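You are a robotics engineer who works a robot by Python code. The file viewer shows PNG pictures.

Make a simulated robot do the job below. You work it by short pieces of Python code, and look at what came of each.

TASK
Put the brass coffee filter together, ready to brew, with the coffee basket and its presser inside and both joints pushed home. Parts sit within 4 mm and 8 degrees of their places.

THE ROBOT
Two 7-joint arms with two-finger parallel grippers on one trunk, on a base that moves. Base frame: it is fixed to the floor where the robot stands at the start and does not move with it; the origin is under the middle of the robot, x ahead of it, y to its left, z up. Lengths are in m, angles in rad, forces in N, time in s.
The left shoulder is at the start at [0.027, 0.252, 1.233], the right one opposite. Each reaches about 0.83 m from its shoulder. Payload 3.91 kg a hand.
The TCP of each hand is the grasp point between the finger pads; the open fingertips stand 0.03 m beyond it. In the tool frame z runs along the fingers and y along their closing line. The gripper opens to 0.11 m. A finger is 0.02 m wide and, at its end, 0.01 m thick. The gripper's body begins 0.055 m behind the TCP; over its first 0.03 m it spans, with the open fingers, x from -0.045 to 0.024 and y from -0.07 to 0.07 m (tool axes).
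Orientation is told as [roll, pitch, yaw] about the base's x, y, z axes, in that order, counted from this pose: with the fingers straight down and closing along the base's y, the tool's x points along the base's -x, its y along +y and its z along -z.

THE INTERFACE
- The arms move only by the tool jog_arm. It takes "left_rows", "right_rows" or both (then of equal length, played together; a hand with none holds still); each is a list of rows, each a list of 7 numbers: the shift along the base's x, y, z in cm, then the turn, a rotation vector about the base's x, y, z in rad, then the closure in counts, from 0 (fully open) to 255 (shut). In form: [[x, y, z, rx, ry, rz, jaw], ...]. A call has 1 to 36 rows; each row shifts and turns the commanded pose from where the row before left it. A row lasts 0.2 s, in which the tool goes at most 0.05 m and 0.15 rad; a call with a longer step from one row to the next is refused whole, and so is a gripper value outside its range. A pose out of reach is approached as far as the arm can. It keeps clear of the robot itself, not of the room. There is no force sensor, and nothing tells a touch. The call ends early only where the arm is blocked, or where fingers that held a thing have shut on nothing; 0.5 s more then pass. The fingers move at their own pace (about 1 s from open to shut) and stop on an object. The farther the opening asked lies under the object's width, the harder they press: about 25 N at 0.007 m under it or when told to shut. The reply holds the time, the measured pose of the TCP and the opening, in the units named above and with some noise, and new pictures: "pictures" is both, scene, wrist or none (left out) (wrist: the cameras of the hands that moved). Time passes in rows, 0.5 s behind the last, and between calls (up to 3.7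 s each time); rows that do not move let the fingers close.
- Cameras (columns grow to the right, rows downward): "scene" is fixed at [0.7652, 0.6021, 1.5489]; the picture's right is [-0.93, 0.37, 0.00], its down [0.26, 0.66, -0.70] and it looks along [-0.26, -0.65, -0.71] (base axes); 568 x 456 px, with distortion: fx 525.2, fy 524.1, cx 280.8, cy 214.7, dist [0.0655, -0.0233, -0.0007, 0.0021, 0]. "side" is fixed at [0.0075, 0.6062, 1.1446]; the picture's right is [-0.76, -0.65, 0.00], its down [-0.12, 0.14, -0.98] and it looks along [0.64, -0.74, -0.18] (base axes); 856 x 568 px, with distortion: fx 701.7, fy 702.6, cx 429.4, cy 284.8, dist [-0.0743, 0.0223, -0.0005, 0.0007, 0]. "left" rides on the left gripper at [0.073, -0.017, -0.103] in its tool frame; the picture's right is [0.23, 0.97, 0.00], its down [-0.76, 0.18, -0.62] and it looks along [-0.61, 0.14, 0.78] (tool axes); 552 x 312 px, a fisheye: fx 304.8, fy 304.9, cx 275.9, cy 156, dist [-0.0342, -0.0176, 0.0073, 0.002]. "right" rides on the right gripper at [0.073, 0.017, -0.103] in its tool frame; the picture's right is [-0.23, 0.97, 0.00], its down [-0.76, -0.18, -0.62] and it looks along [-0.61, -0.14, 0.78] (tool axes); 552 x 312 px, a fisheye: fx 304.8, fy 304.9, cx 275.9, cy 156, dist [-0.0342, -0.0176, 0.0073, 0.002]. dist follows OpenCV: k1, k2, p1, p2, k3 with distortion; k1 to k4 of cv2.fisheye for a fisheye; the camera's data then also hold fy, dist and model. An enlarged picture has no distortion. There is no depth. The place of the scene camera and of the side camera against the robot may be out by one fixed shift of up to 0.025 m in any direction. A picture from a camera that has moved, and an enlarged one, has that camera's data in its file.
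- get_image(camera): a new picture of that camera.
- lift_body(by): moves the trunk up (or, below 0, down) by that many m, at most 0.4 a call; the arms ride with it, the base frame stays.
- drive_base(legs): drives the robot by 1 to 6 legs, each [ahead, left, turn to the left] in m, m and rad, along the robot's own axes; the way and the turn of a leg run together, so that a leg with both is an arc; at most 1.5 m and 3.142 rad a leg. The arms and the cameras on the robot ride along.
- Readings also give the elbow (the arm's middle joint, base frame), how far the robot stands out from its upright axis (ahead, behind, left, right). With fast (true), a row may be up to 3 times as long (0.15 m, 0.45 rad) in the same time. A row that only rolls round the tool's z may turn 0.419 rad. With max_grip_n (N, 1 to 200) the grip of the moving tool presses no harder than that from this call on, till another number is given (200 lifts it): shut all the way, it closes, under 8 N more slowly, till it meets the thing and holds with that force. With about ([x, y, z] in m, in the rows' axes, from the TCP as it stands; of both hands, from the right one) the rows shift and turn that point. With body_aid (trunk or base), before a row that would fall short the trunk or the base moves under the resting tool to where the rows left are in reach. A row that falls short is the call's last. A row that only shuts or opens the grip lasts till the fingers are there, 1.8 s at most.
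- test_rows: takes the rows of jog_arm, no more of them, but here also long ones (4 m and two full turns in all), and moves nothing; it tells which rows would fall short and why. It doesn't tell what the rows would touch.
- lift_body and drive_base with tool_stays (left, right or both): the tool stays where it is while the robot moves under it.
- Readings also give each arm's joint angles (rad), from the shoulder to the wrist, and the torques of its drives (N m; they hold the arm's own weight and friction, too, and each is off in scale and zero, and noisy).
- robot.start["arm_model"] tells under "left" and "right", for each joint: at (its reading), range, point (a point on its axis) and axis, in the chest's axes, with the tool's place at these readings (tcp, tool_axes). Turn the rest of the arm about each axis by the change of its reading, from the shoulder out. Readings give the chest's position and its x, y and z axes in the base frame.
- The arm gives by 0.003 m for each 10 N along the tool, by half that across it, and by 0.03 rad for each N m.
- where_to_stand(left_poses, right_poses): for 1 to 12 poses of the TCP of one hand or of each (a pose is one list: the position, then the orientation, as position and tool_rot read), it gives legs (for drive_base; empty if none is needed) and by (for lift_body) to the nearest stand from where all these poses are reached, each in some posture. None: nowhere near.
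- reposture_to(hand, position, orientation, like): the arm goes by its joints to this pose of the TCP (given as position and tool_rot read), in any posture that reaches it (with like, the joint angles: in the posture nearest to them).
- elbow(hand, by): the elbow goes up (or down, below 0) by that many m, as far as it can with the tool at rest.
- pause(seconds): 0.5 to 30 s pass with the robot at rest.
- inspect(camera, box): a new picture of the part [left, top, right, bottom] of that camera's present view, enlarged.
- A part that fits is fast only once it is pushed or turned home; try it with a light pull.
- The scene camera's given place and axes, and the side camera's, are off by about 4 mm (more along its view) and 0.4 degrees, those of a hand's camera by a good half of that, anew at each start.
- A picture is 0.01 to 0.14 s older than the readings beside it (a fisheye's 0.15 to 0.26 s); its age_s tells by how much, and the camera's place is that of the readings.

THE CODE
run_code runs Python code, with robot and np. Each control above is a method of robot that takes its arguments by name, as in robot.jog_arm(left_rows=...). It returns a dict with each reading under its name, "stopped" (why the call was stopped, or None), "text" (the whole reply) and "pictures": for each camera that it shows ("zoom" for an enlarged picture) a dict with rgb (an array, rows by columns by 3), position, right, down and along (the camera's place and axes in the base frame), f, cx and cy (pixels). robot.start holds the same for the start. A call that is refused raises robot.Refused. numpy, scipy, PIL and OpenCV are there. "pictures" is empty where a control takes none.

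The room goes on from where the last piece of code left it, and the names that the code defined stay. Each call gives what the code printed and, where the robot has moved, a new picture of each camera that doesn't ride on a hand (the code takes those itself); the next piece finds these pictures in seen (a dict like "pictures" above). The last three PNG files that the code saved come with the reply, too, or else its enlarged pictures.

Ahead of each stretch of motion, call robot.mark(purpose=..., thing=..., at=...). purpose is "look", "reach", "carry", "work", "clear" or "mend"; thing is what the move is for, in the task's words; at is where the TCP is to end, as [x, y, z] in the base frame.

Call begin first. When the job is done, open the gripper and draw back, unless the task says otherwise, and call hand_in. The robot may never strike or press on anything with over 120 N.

Request:
begin()

```text
The code runs in /workdir/runs/start0.
time: 0.0
left_position: [0.4189, 0.2957, 1.1819]
left_tool_rot: [0.0, 0.001, 0.003]
left_grip_width: 0.1101
left_joint angles: [1.899, 0.986, -1.241, 1.913, 1.759, -1.93, 0.969]
left_joint torques: [12.9, -0.38, 7.02, -1.02, 0.03, -0.04, -0.06]
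left_elbow: [0.2347, 0.5139, 1.2619]
right_position: [0.2826, -0.0946, 1.1544]
right_tool_rot: [0.0, -0.001, 0.001]
right_grip_width: 0.11
right_joint angles: [1.852, 0.497, -1.203, 2.285, 1.855, -1.838, 1.831]
right_joint torques: [13.7, -0.35, 6.16, -1.83, 0.07, -0.03, 0.0]
right_elbow: [0.3322, -0.3882, 1.2523]
trunk travel left (down, up): [-0.486, 0.028]
robot x, y, heading: [-0.0011, 0.0011, -0.001]
stands out: [0.47, 0.28, 0.588, 0.457]
chest position: [0.0067, -0.0001, 1.2375]
chest axes: [[0.9706, 0.0, -0.2409], [0.0, 1.0, 0.0], [0.2409, 0.0, 0.9706]]
at 0 s; pictures: scene, side
```

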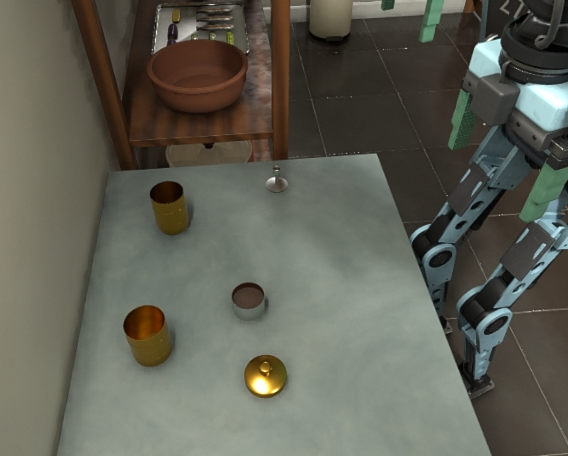

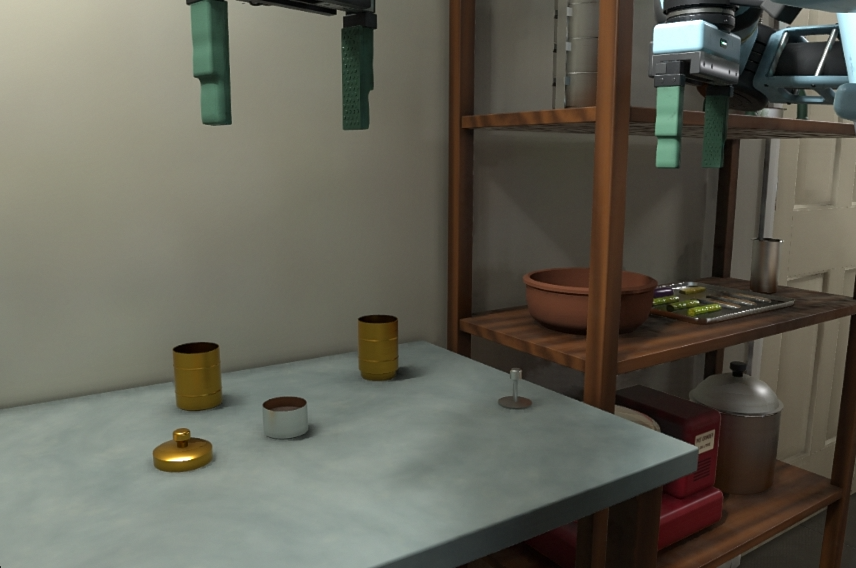

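```python
from PIL import Image
import cv2
print(robot.start.keys())
print(robot.start['arm_model'])
def save(p,name):
    Image.fromarray(p['rgb']).save(name)
Z={}
def insp(cam,box,name):
    r=robot.inspect(camera=cam,box=box)
    p=r['pictures']['zoom']; Z[name]=p; save(p,name+'.png'); return p
p=insp('side',[140,320,260,440],'sA')
print({k:(v if k!='rgb' else v.shape) for k,v in p.items()})
p=insp('side',[328,298,428,398],'sB')
p=insp('side',[140,380,330,490],'sC')
```

```text
dict_keys(['stopped', 'text', 'time', 'left_position', 'left_tool_rot', 'left_grip_width', 'left_joint angles', 'left_joint torques', 'left_elbow', 'right_position', 'right_tool_rot', 'right_grip_width', 'right_joint angles', 'right_joint torques', 'right_elbow', 'trunk travel left (down, up)', 'robot x, y, heading', 'stands out', 'chest position', 'chest axes', 'pictures', 'arm_model'])
{'left': {'at': [1.89909, 0.98663, -1.24093, 1.91236, 1.75894, -1.92964, 0.96936], 'range': [[-1.15192, 2.96706], [-0.40143, 2.56563], [-2.56563, 2.56563], [0.03491, 2.51327], [-2.86234, 2.86234], [-2.00713, 2.00713], [-3.00197, 3.00197]], 'point': [[0.02, 0.182, 0.0], [0.02, 0.252, 0.0], [0.0721, 0.3353, 0.0178], [0.213, 0.5139, 0.076], [0.2766, 0.4565, 0.1328], [0.3665, 0.2954, 0.2308], [0.3798, 0.2954, 0.1774]], 'axis': [[0.0, -1.0, 0.0], [-0.3224, 0.0, 0.9466], [-0.5221, -0.8341, -0.1778], [0.5608, -0.1787, -0.8084], [-0.4306, 0.7711, -0.4691], [-0.7996, -0.567, -0.198], [-0.2408, 0.0006, 0.9706]], 'slides': [False, False, False, False, False, False, False], 'tcp': [0.4123, 0.2953, 0.0464], 'tool_axes': [[-0.9706, -0.0013, -0.2408], [-0.0011, 1.0, -0.0009], [0.2408, -0.0006, -0.9706]]}, 'right': {'at': [1.85214, 0.49829, -1.20201, 2.28516, 1.85616, -1.83731, 1.83155], 'range': [[-1.15192, 2.96706], [-0.40143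, 2.56563], [-2.56563, 2.56563], [0.03491, 2.51327], [-2.86234, 2.86234], [-2.00713, 2.00713], [-3.00197, 3.00197]], 'point': [[0.02, -0.182, 0.0], [0.02, -0.252, 0.0], [0.1043, -0.2997, 0.0243], [0.3107, -0.3865, 0.0953], [0.3063, -0.2896, 0.1292], [0.2426, -0.0948, 0.17], [0.2559, -0.0949, 0.1167]], 'axis': [[0.0, -1.0, 0.0], [0.2776, 0.0, -0.9607], [0.8439, -0.4779, 0.2438], [-0.4244, -0.3166, 0.8483], [-0.3049, 0.9321, 0.1954], [0.9376, 0.2578, 0.2335], [0.2417, 0.0, -0.9703]], 'slides': [False, False, False, False, False, False, False], 'tcp': [0.2885, -0.0949, -0.0143], 'tool_axes': [[-0.9703, 0.0, -0.2417], [0.0001, 1.0, 0.0], [0.2417, 0.0, -0.9703]]}}
{'position': array([0.0075, 0.6062, 1.1446]), 'right': array([-0.756 , -0.6546,  0.    ]), 'down': array([-0.1187,  0.1371, -0.9834]), 'along': array([ 0.6438, -0.7434, -0.1813]), 'f': 3261.1, 'cx': 1507.6, 'cy': -164.5, 'age_s': 0.111, 'rgb': (569, 856, 3)}
at 0 s; pictures: sA.png, sB.png, sC.png
```

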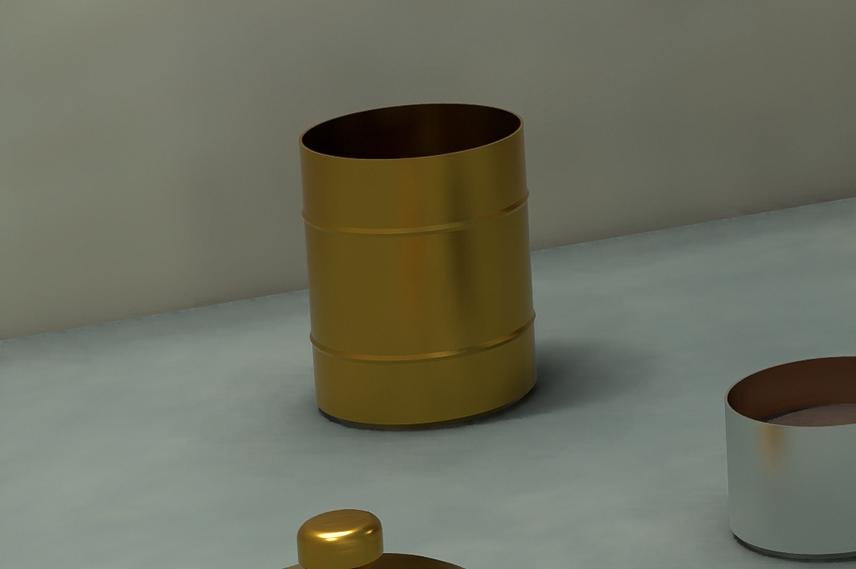

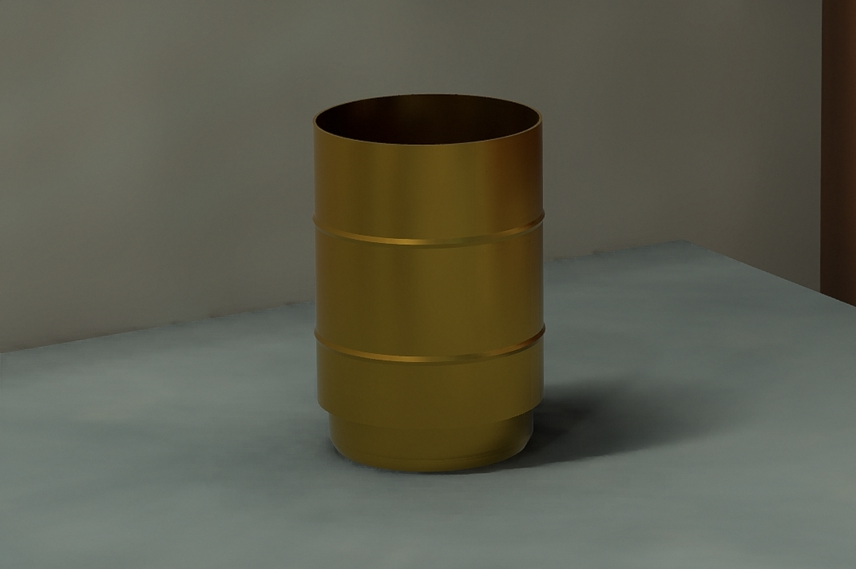

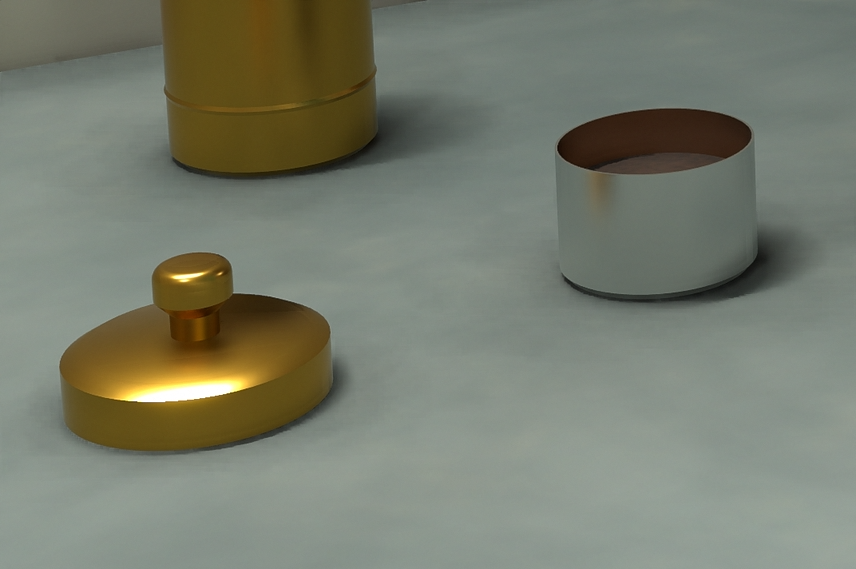

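```python
p=insp('side',[470,345,560,425],'sP')
p=insp('side',[240,375,335,455],'sK')
p=insp('side',[135,405,230,490],'sL')
```

```text
at 0 s; pictures: sP.png, sK.png, sL.png
```

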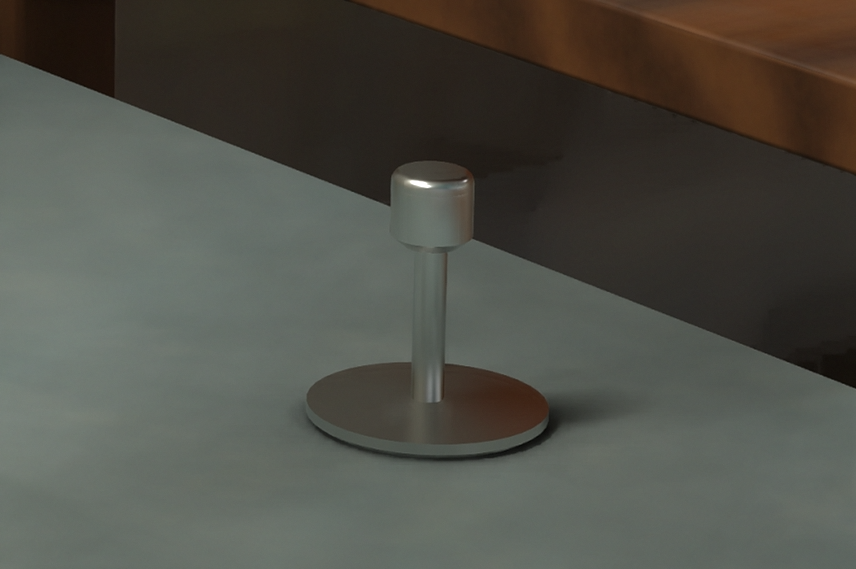

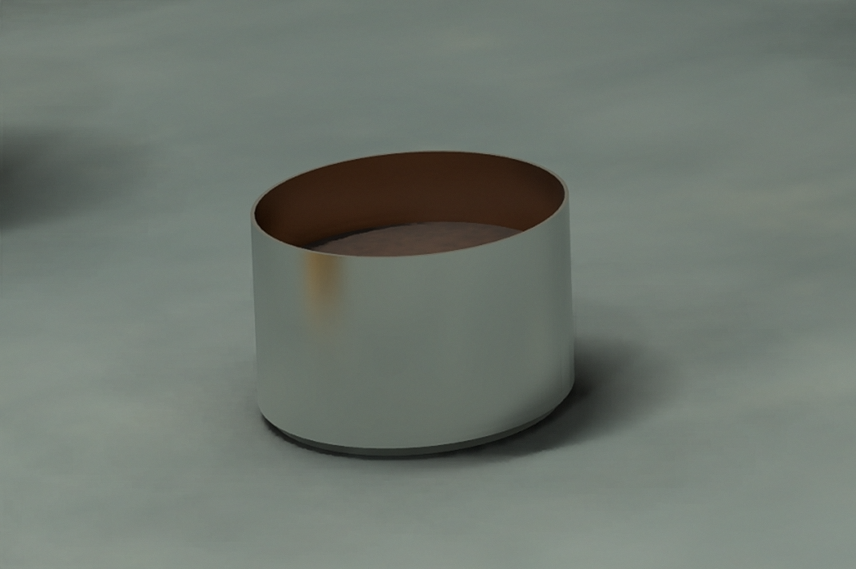

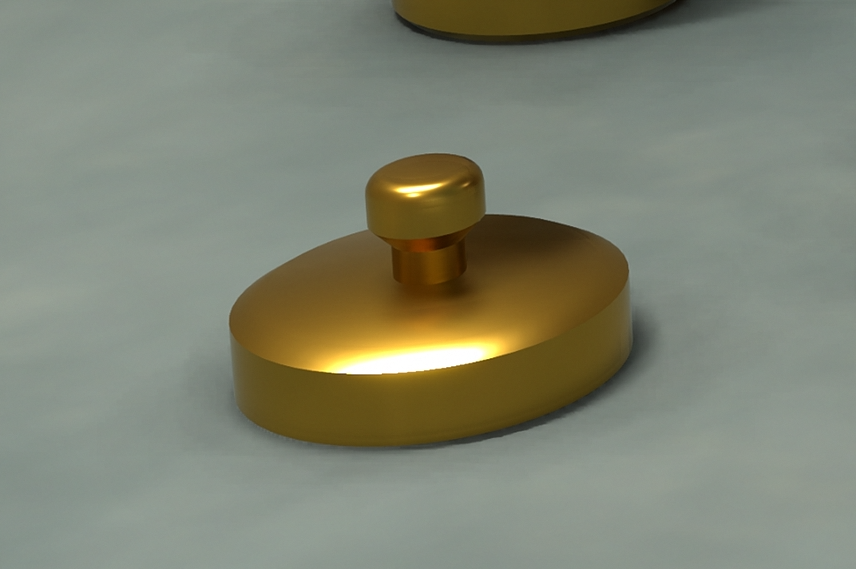

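```python
p=insp('scene',[100,295,195,375],'cA')
p=insp('scene',[122,168,217,248],'cB')
p=insp('scene',[202,262,297,342],'cK')
```

```text
at 0 s; pictures: cA.png, cB.png, cK.png
```

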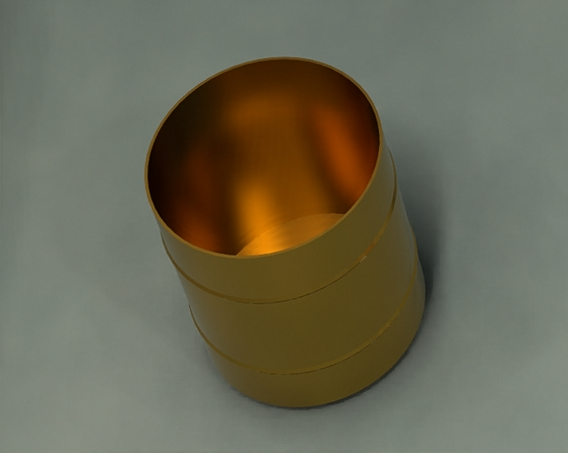

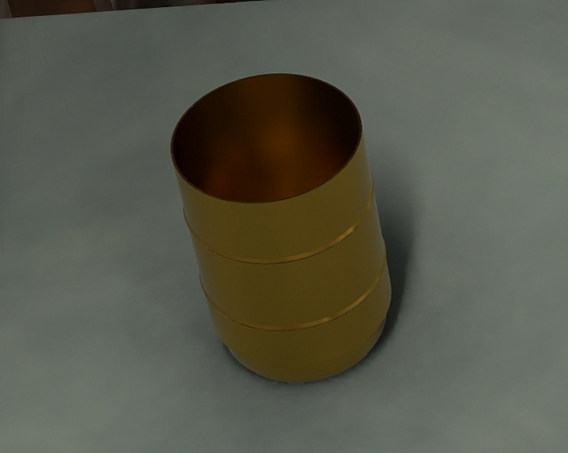

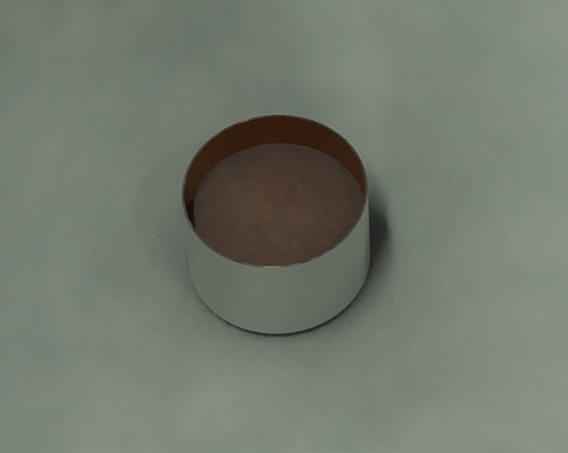

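```python
p=insp('scene',[218,335,313,415],'cL')
p=insp('scene',[229,138,324,218],'cP')
a=robot.get_image(camera='left')['pictures']['left']; b=robot.get_image(camera='right')['pictures']['right']
Image.fromarray(np.vstack([a['rgb'],b['rgb']])).save('w.png')
print({k:(v if k!='rgb' else v.shape) for k,v in a.items()})
```

```text
{'position': array([0.3454, 0.2781, 1.2872]), 'right': array([-0.2293,  0.9733, -0.0021]), 'down': array([0.7614, 0.1806, 0.6226]), 'along': array([ 0.6064,  0.1411, -0.7826]), 'f': 304.8, 'cx': 275.9, 'cy': 156.0, 'fy': 304.9, 'dist': array([-0.0342, -0.0176,  0.0073,  0.002 ]), 'model': 'fisheye', 'age_s': 0.193, 'rgb': (312, 552, 3)}
at 0 s; pictures: cL.png, cP.png, w.png
```

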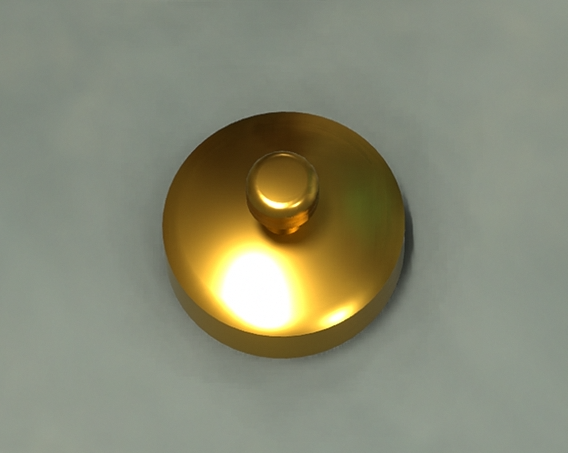

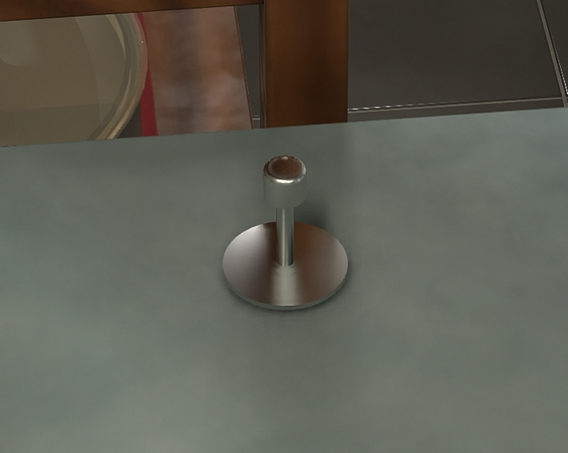

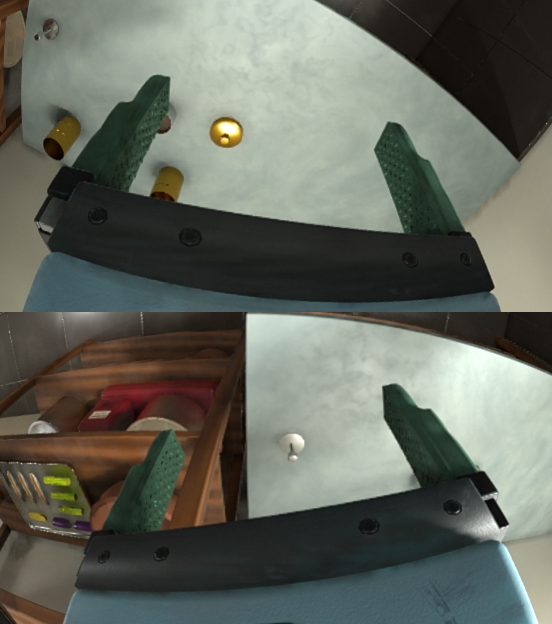

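```python
W0={'left':a,'right':b}
p=insp('left',[180,105,272,157],'lL')
print({k:(v if k!='rgb' else v.shape) for k,v in p.items()})
p=insp('left',[122,160,214,212],'lA')
p=insp('left',[16,110,108,162],'lB')
p=insp('left',[2,5,94,57],'lP')
p=insp('right',[246,108,338,160],'rP')
Image.fromarray(np.vstack([np.hstack([Z['lL']['rgb'],Z['lA']['rgb']]),np.hstack([Z['lB']['rgb'],Z['lP']['rgb']])])).save('w.png') if len({Z[k]['rgb'].shape for k in ['lL','lA','lB','lP']})==1 else print([Z[k]['rgb'].shape for k in ['lL','lA','lB','lP']])
for k in Z: print(k,{kk:(v if kk!='rgb' else v.shape) for kk,v in Z[k].items()})
```

```text
{'position': array([0.3454, 0.2781, 1.2872]), 'right': array([-0.2293,  0.9733, -0.0021]), 'down': array([0.7614, 0.1806, 0.6226]), 'along': array([ 0.6064,  0.1411, -0.7826]), 'f': 1740.2, 'cx': 574.3, 'cy': 425.5, 'age_s': 0.193, 'rgb': (552, 552, 3)}
sA {'position': array([0.0075, 0.6062, 1.1446]), 'right': array([-0.756 , -0.6546,  0.    ]), 'down': array([-0.1187,  0.1371, -0.9834]), 'along': array([ 0.6438, -0.7434, -0.1813]), 'f': 3261.1, 'cx': 1507.6, 'cy': -164.5, 'age_s': 0.111, 'rgb': (569, 856, 3)}
sB {'position': array([0.0075, 0.6062, 1.1446]), 'right': array([-0.756 , -0.6546,  0.    ]), 'down': array([-0.1187,  0.1371, -0.9834]), 'along': array([ 0.6438, -0.7434, -0.1813]), 'f': 3975.0, 'cx': 720.2, 'cy': -74.6, 'age_s': 0.111, 'rgb': (569, 856, 3)}
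sC {'position': array([0.0075, 0.6062, 1.1446]), 'right': array([-0.756 , -0.6546,  0.    ]), 'down': array([-0.1187,  0.1371, -0.9834]), 'along': array([ 0.6438, -0.7434, -0.1813]), 'f': 3072.7, 'cx': 1292.4, 'cy': -382.3, 'age_s': 0.111, 'rgb': (569, 856, 3)}
sP {'position': array([0.0075, 0.6062, 1.1446]), 'right': array([-0.756 , -0.6546,  0.    ]), 'down': array([-0.1187,  0.1371, -0.9834]), 'along': array([ 0.6438, -0.7434, -0.1813]), 'f': 4947.2, 'cx': -177.9, 'cy': -424.3, 'age_s': 0.111, 'rgb': (569, 856, 3)}
sK {'position': array([0.0075, 0.6062, 1.1446]), 'right': array([-0.756 , -0.6546,  0.    ]), 'down': array([-0.1187,  0.1371, -0.9834]), 'along': array([ 0.6438, -0.7434, -0.1813]), 'f': 4901.7, 'cx': 1427.2, 'cy': -631.4, 'age_s': 0.111, 'rgb': (569, 856, 3)}
sL {'position': array([0.0075, 0.6062, 1.1446]), 'right': array([-0.756 , -0.6546,  0.    ]), 'down': array([-0.1187,  0.1371, -0.9834]), 'along': array([ 0.6438, -0.7434, -0.1813]), 'f': 4535.4, 'cx': 2049.0, 'cy': -783.3, 'age_s': 0.111, 'rgb': (569, 856, 3)}
cA {'position': array([0.7652, 0.6021, 1.5489]), 'right': array([-0.9304,  0.3666,  0.    ]), 'down': array([ 0.2617,  0.6641, -0.7003]), 'along': array([-0.2567, -0.6516, -0.7138]), 'f': 2988.0, 'cx': 1037.9, 'cy': -455.1, 'age_s': 0.087, 'rgb': (453, 568, 3)}
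cB {'position': array([0.7652, 0.6021, 1.5489]), 'right': array([-0.9304,  0.3666,  0.    ]), 'down': array([ 0.2617,  0.6641, -0.7003]), 'along': array([-0.2567, -0.6516, -0.7138]), 'f': 2972.2, 'cx': 912.0, 'cy': 264.4, 'age_s': 0.087, 'rgb': (453, 568, 3)}
cK {'position': array([0.7652, 0.6021, 1.5489]), 'right': array([-0.9304,  0.3666,  0.    ]), 'down': array([ 0.2617,  0.6641, -0.7003]), 'along': array([-0.2567, -0.6516, -0.7138]), 'f': 2981.7, 'cx': 461.3, 'cy': -268.8, 'age_s': 0.087, 'rgb': (453, 568, 3)}
cL {'position': array([0.7652, 0.6021, 1.5489]), 'right': array([-0.9304,  0.3666,  0.    ]), 'down': array([ 0.2617,  0.6641, -0.7003]), 'along': array([-0.2567, -0.6516, -0.7138]), 'f': 3013.7, 'cx': 371.7, 'cy': -689.8, 'age_s': 0.087, 'rgb': (453, 568, 3)}
cP {'position': array([0.7652, 0.6021, 1.5489]), 'right': array([-0.9304,  0.3666,  0.    ]), 'down': array([ 0.2617,  0.6641, -0.7003]), 'along': array([-0.2567, -0.6516, -0.7138]), 'f': 2972.2, 'cx': 308.4, 'cy': 434.3, 'age_s': 0.087, 'rgb': (453, 568, 3)}
lL {'position': array([0.3454, 0.2781, 1.2872]), 'right': array([-0.2293,  0.9733, -0.0021]), 'down': array([0.7614, 0.1806, 0.6226]), 'along': array([ 0.6064,  0.1411, -0.7826]), 'f': 1740.2, 'cx': 574.3, 'cy': 425.5, 'age_s': 0.193, 'rgb': (552, 552, 3)}
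lA {'position': array([0.3454, 0.2781, 1.2872]), 'right': array([-0.2293,  0.9733, -0.0021]), 'down': array([0.7614, 0.1806, 0.6226]), 'along': array([ 0.6064,  0.1411, -0.7826]), 'f': 1527.3, 'cx': 867.0, 'cy': 107.9, 'age_s': 0.193, 'rgb': (552, 552, 3)}
lB {'position': array([0.3454, 0.2781, 1.2872]), 'right': array([-0.2293,  0.9733, -0.0021]), 'down': array([0.7614, 0.1806, 0.6226]), 'along': array([ 0.6064,  0.1411, -0.7826]), 'f': 907.1, 'cx': 1117.6, 'cy': 361.9, 'age_s': 0.193, 'rgb': (552, 552, 3)}
lP {'position': array([0.3454, 0.2781, 1.2872]), 'right': array([-0.2293,  0.9733, -0.0021]), 'down': array([0.7614, 0.1806, 0.6226]), 'along': array([ 0.6064,  0.1411, -0.7826]), 'f': 611.6, 'cx': 997.8, 'cy': 672.1, 'age_s': 0.193, 'rgb': (552, 552, 3)}
rP {'position': array([ 0.2115, -0.0775,  1.2582]), 'right': array([ 0.2262,  0.9741, -0.0013]), 'down': array([ 0.762 , -0.1761,  0.6231]), 'along': array([ 0.6067, -0.142 , -0.7821]), 'f': 1793.2, 'cx': 177.6, 'cy': 408.4, 'age_s': 0.157, 'rgb': (552, 552, 3)}
at 0 s; pictures: lP.png, rP.png, w.png
```

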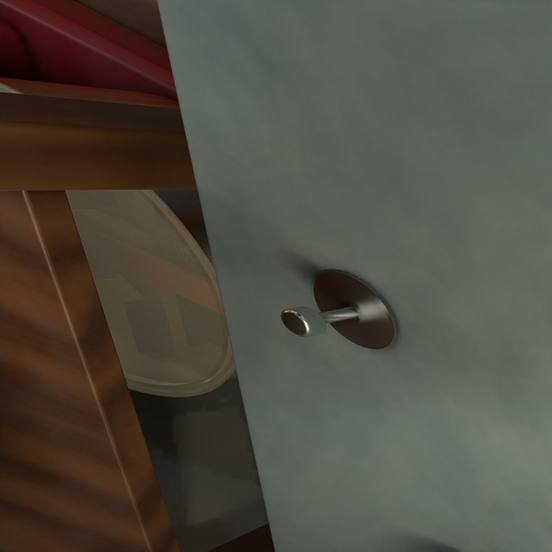

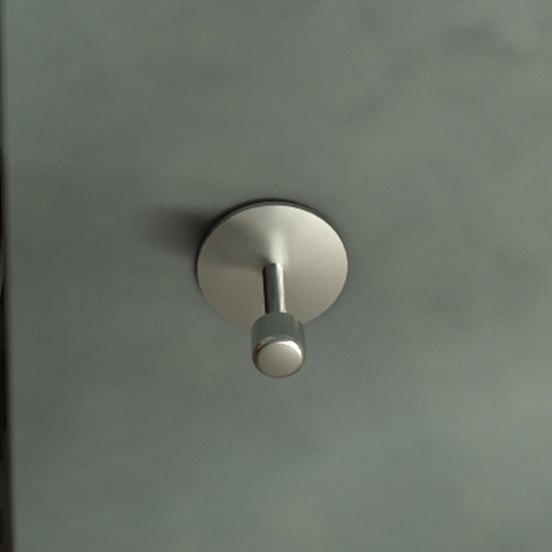

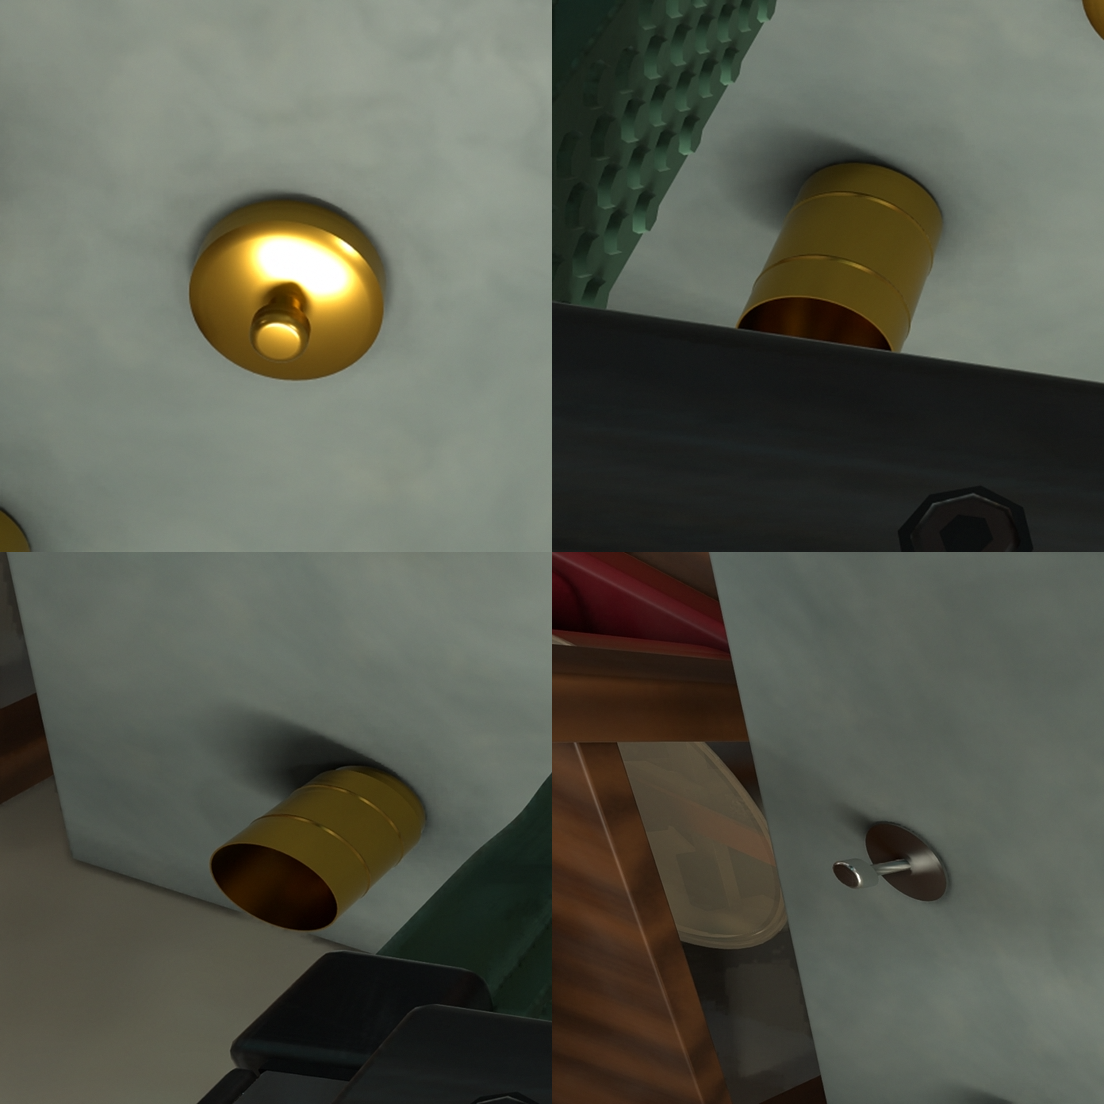

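```python
from scipy.optimize import least_squares
from scipy.spatial.transform import Rotation as Rot
from scipy import ndimage as ndi
np.set_printoptions(precision=4,suppress=True,linewidth=160)
def camR(p):
    R=np.array([p['right'],p['down'],p['along']],float); u,s,vt=np.linalg.svd(R); return u@vt
def ray(p,uv):
    d=camR(p).T@np.array([(uv[0]-p['cx'])/p['f'],(uv[1]-p['cy'])/p['f'],1]); return np.array(p['position'],float),d/np.linalg.norm(d)
def proj(p,X):
    c=(np.atleast_2d(X)-p['position'])@camR(p).T
    return np.stack([p['cx']+p['f']*c[:,0]/c[:,2],p['cy']+p['f']*c[:,1]/c[:,2]],1)
def tri(obs):
    A=np.zeros((3,3));b=np.zeros(3);rs=[]
    for p,uv in obs:
        if isinstance(p,str):p=Z[p]
        o,d=ray(p,uv);M=np.eye(3)-np.outer(d,d);A+=M;b+=M@o;rs.append((o,M))
    X=np.linalg.solve(A,b); return X,[round(1000*np.linalg.norm(M@(X-o)),1) for o,M in rs]
print('A top',tri([('sA',(412,131)),('cA',(264,157))]))
print('B top',tri([('sB',(428,119)),('cB',(267,138))]),tri([('sB',(428,119)),('cB',(267,138)),('lB',(274,335))]))
print('K top',tri([('sK',(410,204)),('cK',(275,190))]))
print('L top',tri([('sL',(424,174)),('cL',(282,178))]),tri([('sL',(424,174)),('cL',(282,178)),('lL',(279,341))]))
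print('P top',tri([('sP',(433,172)),('cP',(285,168))]),tri([('lP',(294,322)),('rP',(278,358))]))
print('P disc',tri([('sP',(428,403)),('cP',(285,263))]),tri([('lP',(355,309)),('rP',(272,267))]))
print(robot.get_image(camera='side')['text'])
p=insp('side',[175,0,395,140],'sLF')
p=insp('side',[630,40,750,180],'sRF')
p=insp('scene',[430,60,568,230],'cLF')
```

```text
A top (array([0.7946, 0.149 , 0.9064]), [np.float64(3.8), np.float64(3.8)])
B top (array([ 0.7065, -0.0928,  0.9166]), [np.float64(5.1), np.float64(5.1)]) (array([ 0.7076, -0.0841,  0.9195]), [np.float64(6.3), np.float64(8.7), np.float64(9.1)])
K top (array([0.6355, 0.1316, 0.8659]), [np.float64(4.6), np.float64(4.6)])
L top (array([0.6517, 0.2545, 0.8645]), [np.float64(4.3), np.float64(4.3)]) (array([0.6533, 0.2577, 0.8683]), [np.float64(5.7), np.float64(5.6), np.float64(5.8)])
P top (array([ 0.4884, -0.1249,  0.8787]), [np.float64(5.8), np.float64(5.8)]) (array([ 0.5035, -0.1181,  0.8699]), [np.float64(1.4), np.float64(1.4)])
P disc (array([ 0.4885, -0.1252,  0.8344]), [np.float64(5.8), np.float64(5.8)]) (array([ 0.503 , -0.1178,  0.826 ]), [np.float64(1.0), np.float64(1.0)])
taken
at 0 s; pictures: sLF.png, sRF.png, cLF.png
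```

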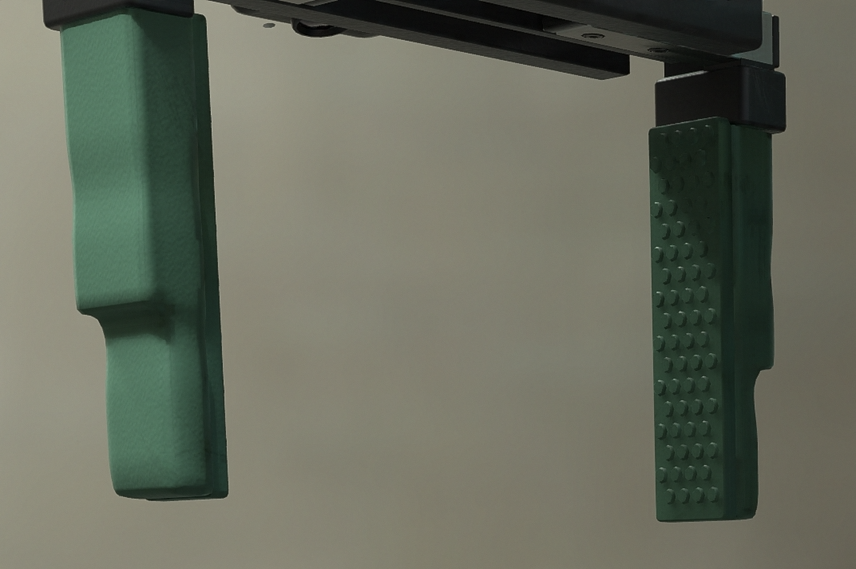

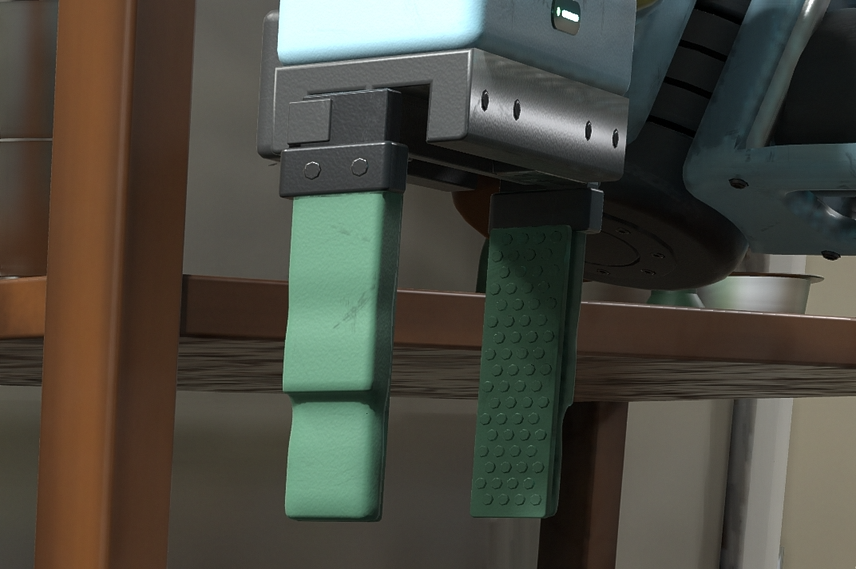

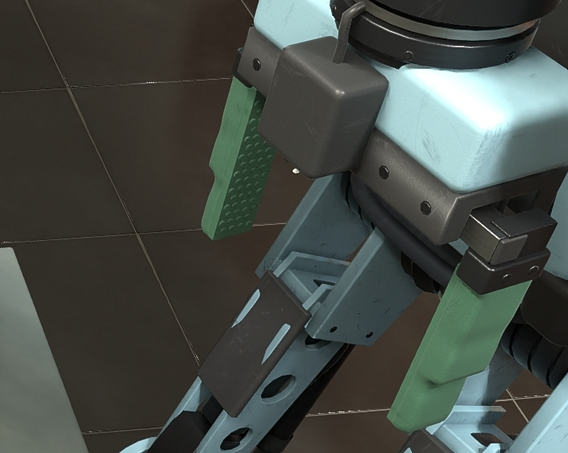

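```python
def crop(name,c,half=40,scale=6):
    im=Z[name]['rgb'] if isinstance(name,str) else name['rgb']
    x0,y0=int(c[0])-half,int(c[1])-half
    M=np.array([[scale,0,-x0*scale+ (scale-1)/2],[0,scale,-y0*scale+(scale-1)/2]],float)
    o=cv2.warpAffine(im,M,(2*half*scale,2*half*scale),flags=cv2.INTER_CUBIC)
    o=np.clip(255*(o/255.)**0.7,0,255).astype(np.uint8)
    for x in range((x0//10+1)*10,x0+2*half,10):
        X=int((x-x0)*scale+(scale-1)/2); cv2.line(o,(X,0),(X,8),(255,255,0),1); 
        if x%20==0: cv2.putText(o,str(x),(X-12,20),0,0.4,(255,255,0),1)
        for y in range((y0//10+1)*10,y0+2*half,10):
            Y=int((y-y0)*scale+(scale-1)/2); cv2.circle(o,(X,Y),1,(255,0,0),-1)
    for y in range((y0//10+1)*10,y0+2*half,10):
        Y=int((y-y0)*scale+(scale-1)/2); cv2.line(o,(0,Y),(8,Y),(255,255,0),1); 
        if y%20==0: cv2.putText(o,str(y),(10,Y+4),0,0.4,(255,255,0),1)
    return o
ims=[crop('sLF',(190,490),60,4),crop('sLF',(705,505),60,4),crop('sRF',(335,500),60,4),crop('sRF',(515,500),60,4),crop('cLF',(228,220),40,6),crop('cLF',(415,415),40,6)]
Image.fromarray(np.vstack([np.hstack(ims[:3]),np.hstack(ims[3:])])).save('w.png')
r=robot.get_image(camera='left'); print(r.keys()); print(r['pictures']['left']['position'])
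r=robot.get_image(camera='left'); print(r['pictures']['left']['position'])
```

```text
dict_keys(['stopped', 'text', 'taken', 'pictures'])
[0.3454 0.2781 1.2872]
[0.3454 0.2781 1.2872]
at 0 s; pictures: w.png
```

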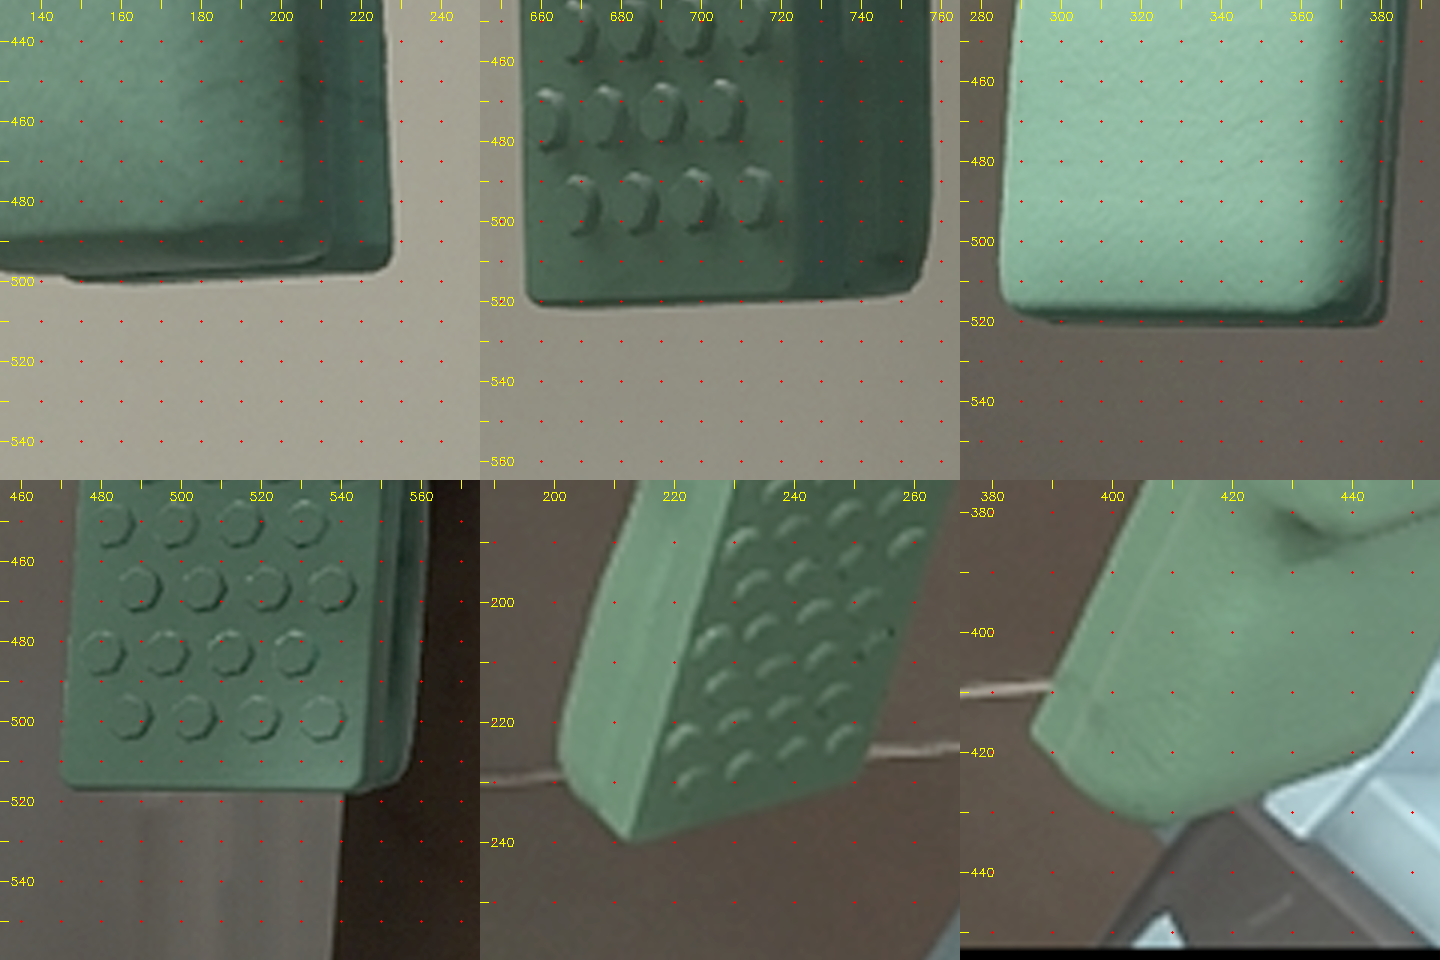

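```python
insp('scene',[365,0,460,76],'cRF')
insp('left',[125,55,195,125],'lF1'); insp('left',[360,105,430,175],'lF2')
insp('right',[135,100,205,170],'rF1'); insp('right',[365,55,435,125],'rF2')
def g(im): return np.clip(255*(im/255.)**0.7,0,255).astype(np.uint8)
Image.fromarray(g(np.vstack([np.hstack([Z['lF1']['rgb'],Z['lF2']['rgb']]),np.hstack([Z['rF1']['rgb'],Z['rF2']['rgb']])]))).save('w.png')
save(Z['cRF'],'cRF.png')
R0=np.diag([-1.,1,-1])
def toolR(rpy): return Rot.from_euler('xyz',rpy).as_matrix()@R0
S=robot.start
for h,names in (('left',['lF1','lF2','sLF','cLF']),('right',['rF1','rF2','sRF','cRF'])):
    T=np.array(S[h+'_position']);R=toolR(S[h+'_tool_rot'])
    C=np.array([T+R@[sx*0.01,sy*0.055,0.03] for sy in(-1,1) for sx in (-1,1)])
    for n in names: print(n,proj(Z[n],C).round(1).tolist())
    p=W0[h]; print(h,R.T@(p['position']-T),camR(p)@R)
```

```text
lF1 [[383.3, 393.5], [384.5, 163.7], [1625.3, 640.2], [1724.1, 452.6]]
lF2 [[-1267.6, 39.0], [-1266.4, -205.3], [52.8, 301.2], [157.8, 101.8]]
sLF [[596.4, 583.2], [663.3, 582.2], [110.9, 576.7], [176.1, 575.3]]
cLF [[176.5, 295.4], [216.0, 284.1], [340.5, 472.9], [383.7, 458.5]]
left [ 0.0737 -0.0174 -0.1052] [[ 0.2263  0.974   0.0023]
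 [-0.7613  0.1784 -0.6233]
 [-0.6076  0.1393  0.7819]]
rF1 [[395.5, 321.8], [284.1, 110.0], [1789.7, 44.9], [1789.4, -215.9]]
rF2 [[-1100.0, 620.5], [-1197.9, 434.3], [125.4, 377.1], [125.2, 147.8]]
sRF [[414.9, 549.5], [489.6, 550.9], [243.5, 558.8], [324.2, 560.5]]
cRF [[69.6, 152.5], [130.4, 140.8], [269.6, 330.8], [334.4, 317.1]]
right [ 0.071   0.0172 -0.1039] [[-0.2272  0.9739  0.0016]
 [-0.7625 -0.1769 -0.6224]
 [-0.6058 -0.1426  0.7827]]
at 0 s; pictures: rF2.png, w.png, cRF.png
```

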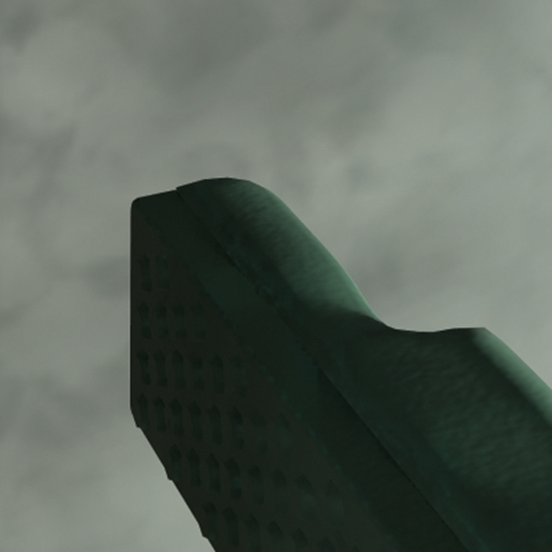

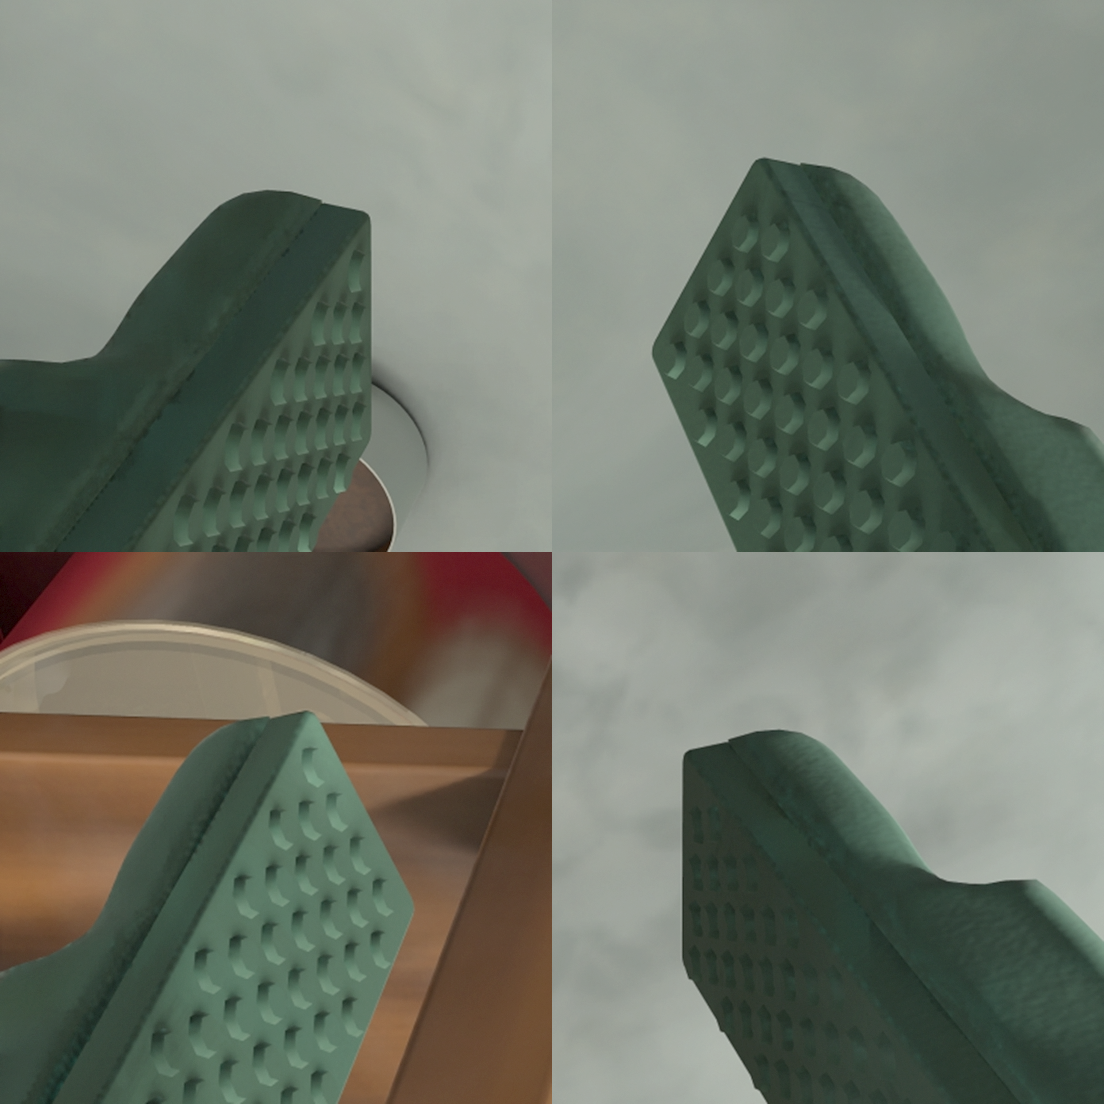

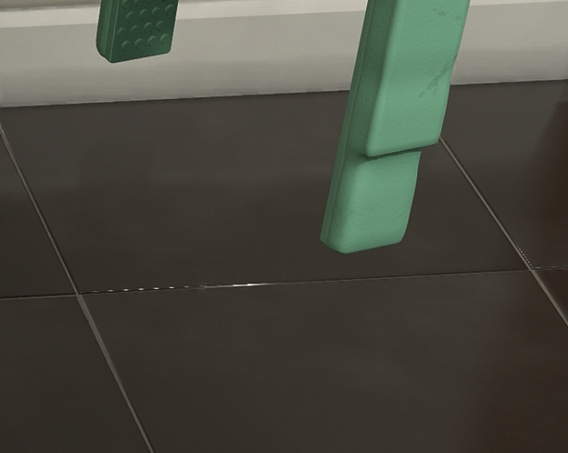

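```python
camof=lambda n:{'s':'side','c':'scene','l':'left','r':'right'}[n[0]]
CAL={k:np.zeros(6) for k in ['side','scene','left','right']}
def corr(p,cam,cal=None):
    c=(CAL if cal is None else cal)[cam]; R=camR(p)
    R2=Rot.from_rotvec(c[3:]).as_matrix()@R
    q=dict(p); q['position']=np.array(p['position'])+R.T@c[:3]; q['right'],q['down'],q['along']=R2; return q
fobs=[('sLF','left',-1,-1,(656,521)),('sLF','left',1,-1,(723.5,519.5)),('sLF','left',1,1,(228.5,497.5)),
('cLF','left',-1,-1,(212.5,240)),('cLF','left',1,-1,(250.5,230)),('cLF','left',-1,1,(386,417)),
('sRF','right',-1,-1,(469.5,517)),('sRF','right',1,-1,(545.5,517.5)),('sRF','right',1,1,(381,521)),
('cRF','right',-1,-1,(110,63)),('cRF','right',1,-1,(170,52)),('cRF','right',-1,1,(320,240)),
('lF1','left',1,-1,(370,212)),('lF1','left',-1,-1,(370,442)),('lF2','left',-1,1,(99,352)),('lF2','left',1,1,(206,156)),
('rF1','right',1,-1,(311,157)),('rF1','right',-1,-1,(415,357)),('rF2','right',-1,1,(131,413)),('rF2','right',1,1,(131,199))]
pobs={'A':[('sA',(412,131)),('cA',(264,157))],'B':[('sB',(428,119)),('cB',(267,138)),('lB',(274,335))],'K':[('sK',(410,204)),('cK',(275,190))],
'L':[('sL',(424,174)),('cL',(282,178)),('lL',(279,341))],'P':[('sP',(433,172)),('cP',(285,168)),('lP',(294,322)),('rP',(278,358))],'Pd':[('sP',(428,403)),('cP',(285,263)),('lP',(355,309)),('rP',(272,267))]}
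cams=list(CAL); pn=list(pobs)
def unpack(x):
    cal={k:x[6*i:6*i+6] for i,k in enumerate(cams)}; P={k:x[27+3*i:30+3*i] for i,k in enumerate(pn)}; return cal,x[24:27],P
def res(x):
    cal,fg,P=unpack(x); r=[]
    for n,h,sx,sy,uv in fobs:
        X=np.array(S[h+'_position'])+toolR(S[h+'_tool_rot'])@(fg*[sx,sy,1])
        r+=list((proj(corr(Z[n],camof(n),cal),X)[0]-uv)/(3 if n[0] in 'lr' else 2.5))
    for k in pn:
        for n,uv in pobs[k]: r+=list((proj(corr(Z[n],camof(n),cal),P[k])[0]-uv)/1.5)
    for k in cams:
        r+=list(cal[k][:3]/(0.015 if k in('side','scene') else 0.0025))+list(cal[k][3:]/(0.007 if k in('side','scene') else 0.004))
    r+=list((fg-[0.01,0.055,0.03])/[0.002,0.001,0.004])
    return np.array(r)
x0=np.concatenate([np.zeros(24),[0.01,0.055,0.03]]+[tri(pobs[k])[0] for k in pn])
s=least_squares(res,x0,x_scale=0.001); cal,fg,P=unpack(s.x)
sd=np.sqrt(np.diag(np.linalg.inv(s.jac.T@s.jac)))
print(s.cost,fg,sd[24:27]); 
for k in cams: print(k,cal[k])
print(camR(Z['sA']).T@cal['side'][:3],camR(Z['cA']).T@cal['scene'][:3])
for i,k in enumerate(pn): print(k,P[k],sd[27+3*i:30+3*i])
print(s.fun.round(1))
CAL=cal
```

```text
12.816071710396143 [0.0098 0.0558 0.0277] [0.0001 0.0002 0.0017]
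side [-0.0123  0.0093  0.0075 -0.0026 -0.0018  0.0063]
scene [-0.017   0.0189  0.0049  0.0021 -0.0061 -0.0021]
left [-0.0014 -0.003   0.0027 -0.0017  0.0009 -0.0034]
right [-0.0009 -0.0011 -0.0058 -0.0007  0.0015  0.0003]
[ 0.013   0.0037 -0.0105] [ 0.0195  0.0031 -0.0167]
A [0.809  0.1531 0.8936] [0.0015 0.001  0.0022]
B [ 0.7193 -0.087   0.9048] [0.0012 0.0012 0.0022]
K [0.65   0.1356 0.853 ] [0.0011 0.0008 0.0021]
L [0.6672 0.2582 0.851 ] [0.0012 0.0007 0.0021]
P [ 0.5014 -0.1187  0.8673] [0.0008 0.0009 0.0019]
Pd [ 0.5011 -0.1187  0.8233] [0.0009 0.001  0.002 ]
[-0.6  0.6 -0.5  0.4  0.6 -0.1 -0.6  0.3 -0.5  0.  -0.4 -0.6  0.3 -0.4 -0.3 -0.1  0.6 -0.5  0.1  0.4 -0.1  0.3  0.1 -0.3 -0.1  0.   0.2 -0.6 -0.2  0.4  0.2
  0.1 -0.2  0.2 -0.1 -0.2  0.1  0.1  0.2 -0.2 -0.3  0.2 -0.  -0.3  0.2 -0.  -0.1 -0.3  0.6 -0.  -0.1  0.1  0.  -0.2  0.1 -0.4  0.4  1.1 -0.8 -0.2  0.  -0.
 -0.3 -0.2  0.2 -0.2  0.1 -0.1 -0.2  0.2  0.5 -0.4 -0.1  0.4 -0.2  0.1 -0.8  0.6  0.5 -0.4 -0.3  0.9 -1.1  1.3  0.3  0.3 -0.9 -0.3 -0.6 -1.2  1.1 -0.4  0.2
 -0.9 -0.4 -0.5 -2.3 -0.2  0.4  0.1 -0.1  0.8 -0.6]
at 0 s; pictures: none, as the robot has not moved
```

```python
def C(n): return corr(Z[n],camof(n))
def circ(c,r,th): return np.stack([c[0]+r*np.cos(th),c[1]+r*np.sin(th),np.full_like(th,c[2])],1)
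def onz(p,uv,z):
    o,d=ray(p,uv); return o+d*(z-o[2])/d[2]
def rad(p,uv,c):
    # closest approach of ray to the vertical axis: signed radius, z
    o,d=ray(p,uv); t=((np.array(c[:2])-o[:2])@d[:2])/(d[:2]@d[:2]); X=o+t*d; return np.array([np.linalg.norm(X[:2]-c[:2]),X[2]])
def zat(p,uv,c,r,near=True):
    o,d=ray(p,uv); e=o[:2]-c[:2]; a=d[:2]@d[:2]; b=e@d[:2]; q=b*b-a*(e@e-r*r); t=(-b+(-1 if near else 1)*np.sqrt(q))/a; return round((o+t*d)[2],4)
ims=[crop('sB',(330,125),30,8),crop('sB',(528,120),30,8),crop('sB',(345,430),40,6),crop('sB',(515,430),40,6),crop('sB',(428,445),40,6),crop('sA',(315,145),30,8),crop('sA',(510,122),30,8),crop('sK',(268,218),30,8),crop('sK',(552,195),30,8)]
Image.fromarray(np.vstack([np.hstack(ims[i:i+3]) for i in (0,3,6)])).save('w.png')
```

```text
at 0 s; pictures: w.png
```

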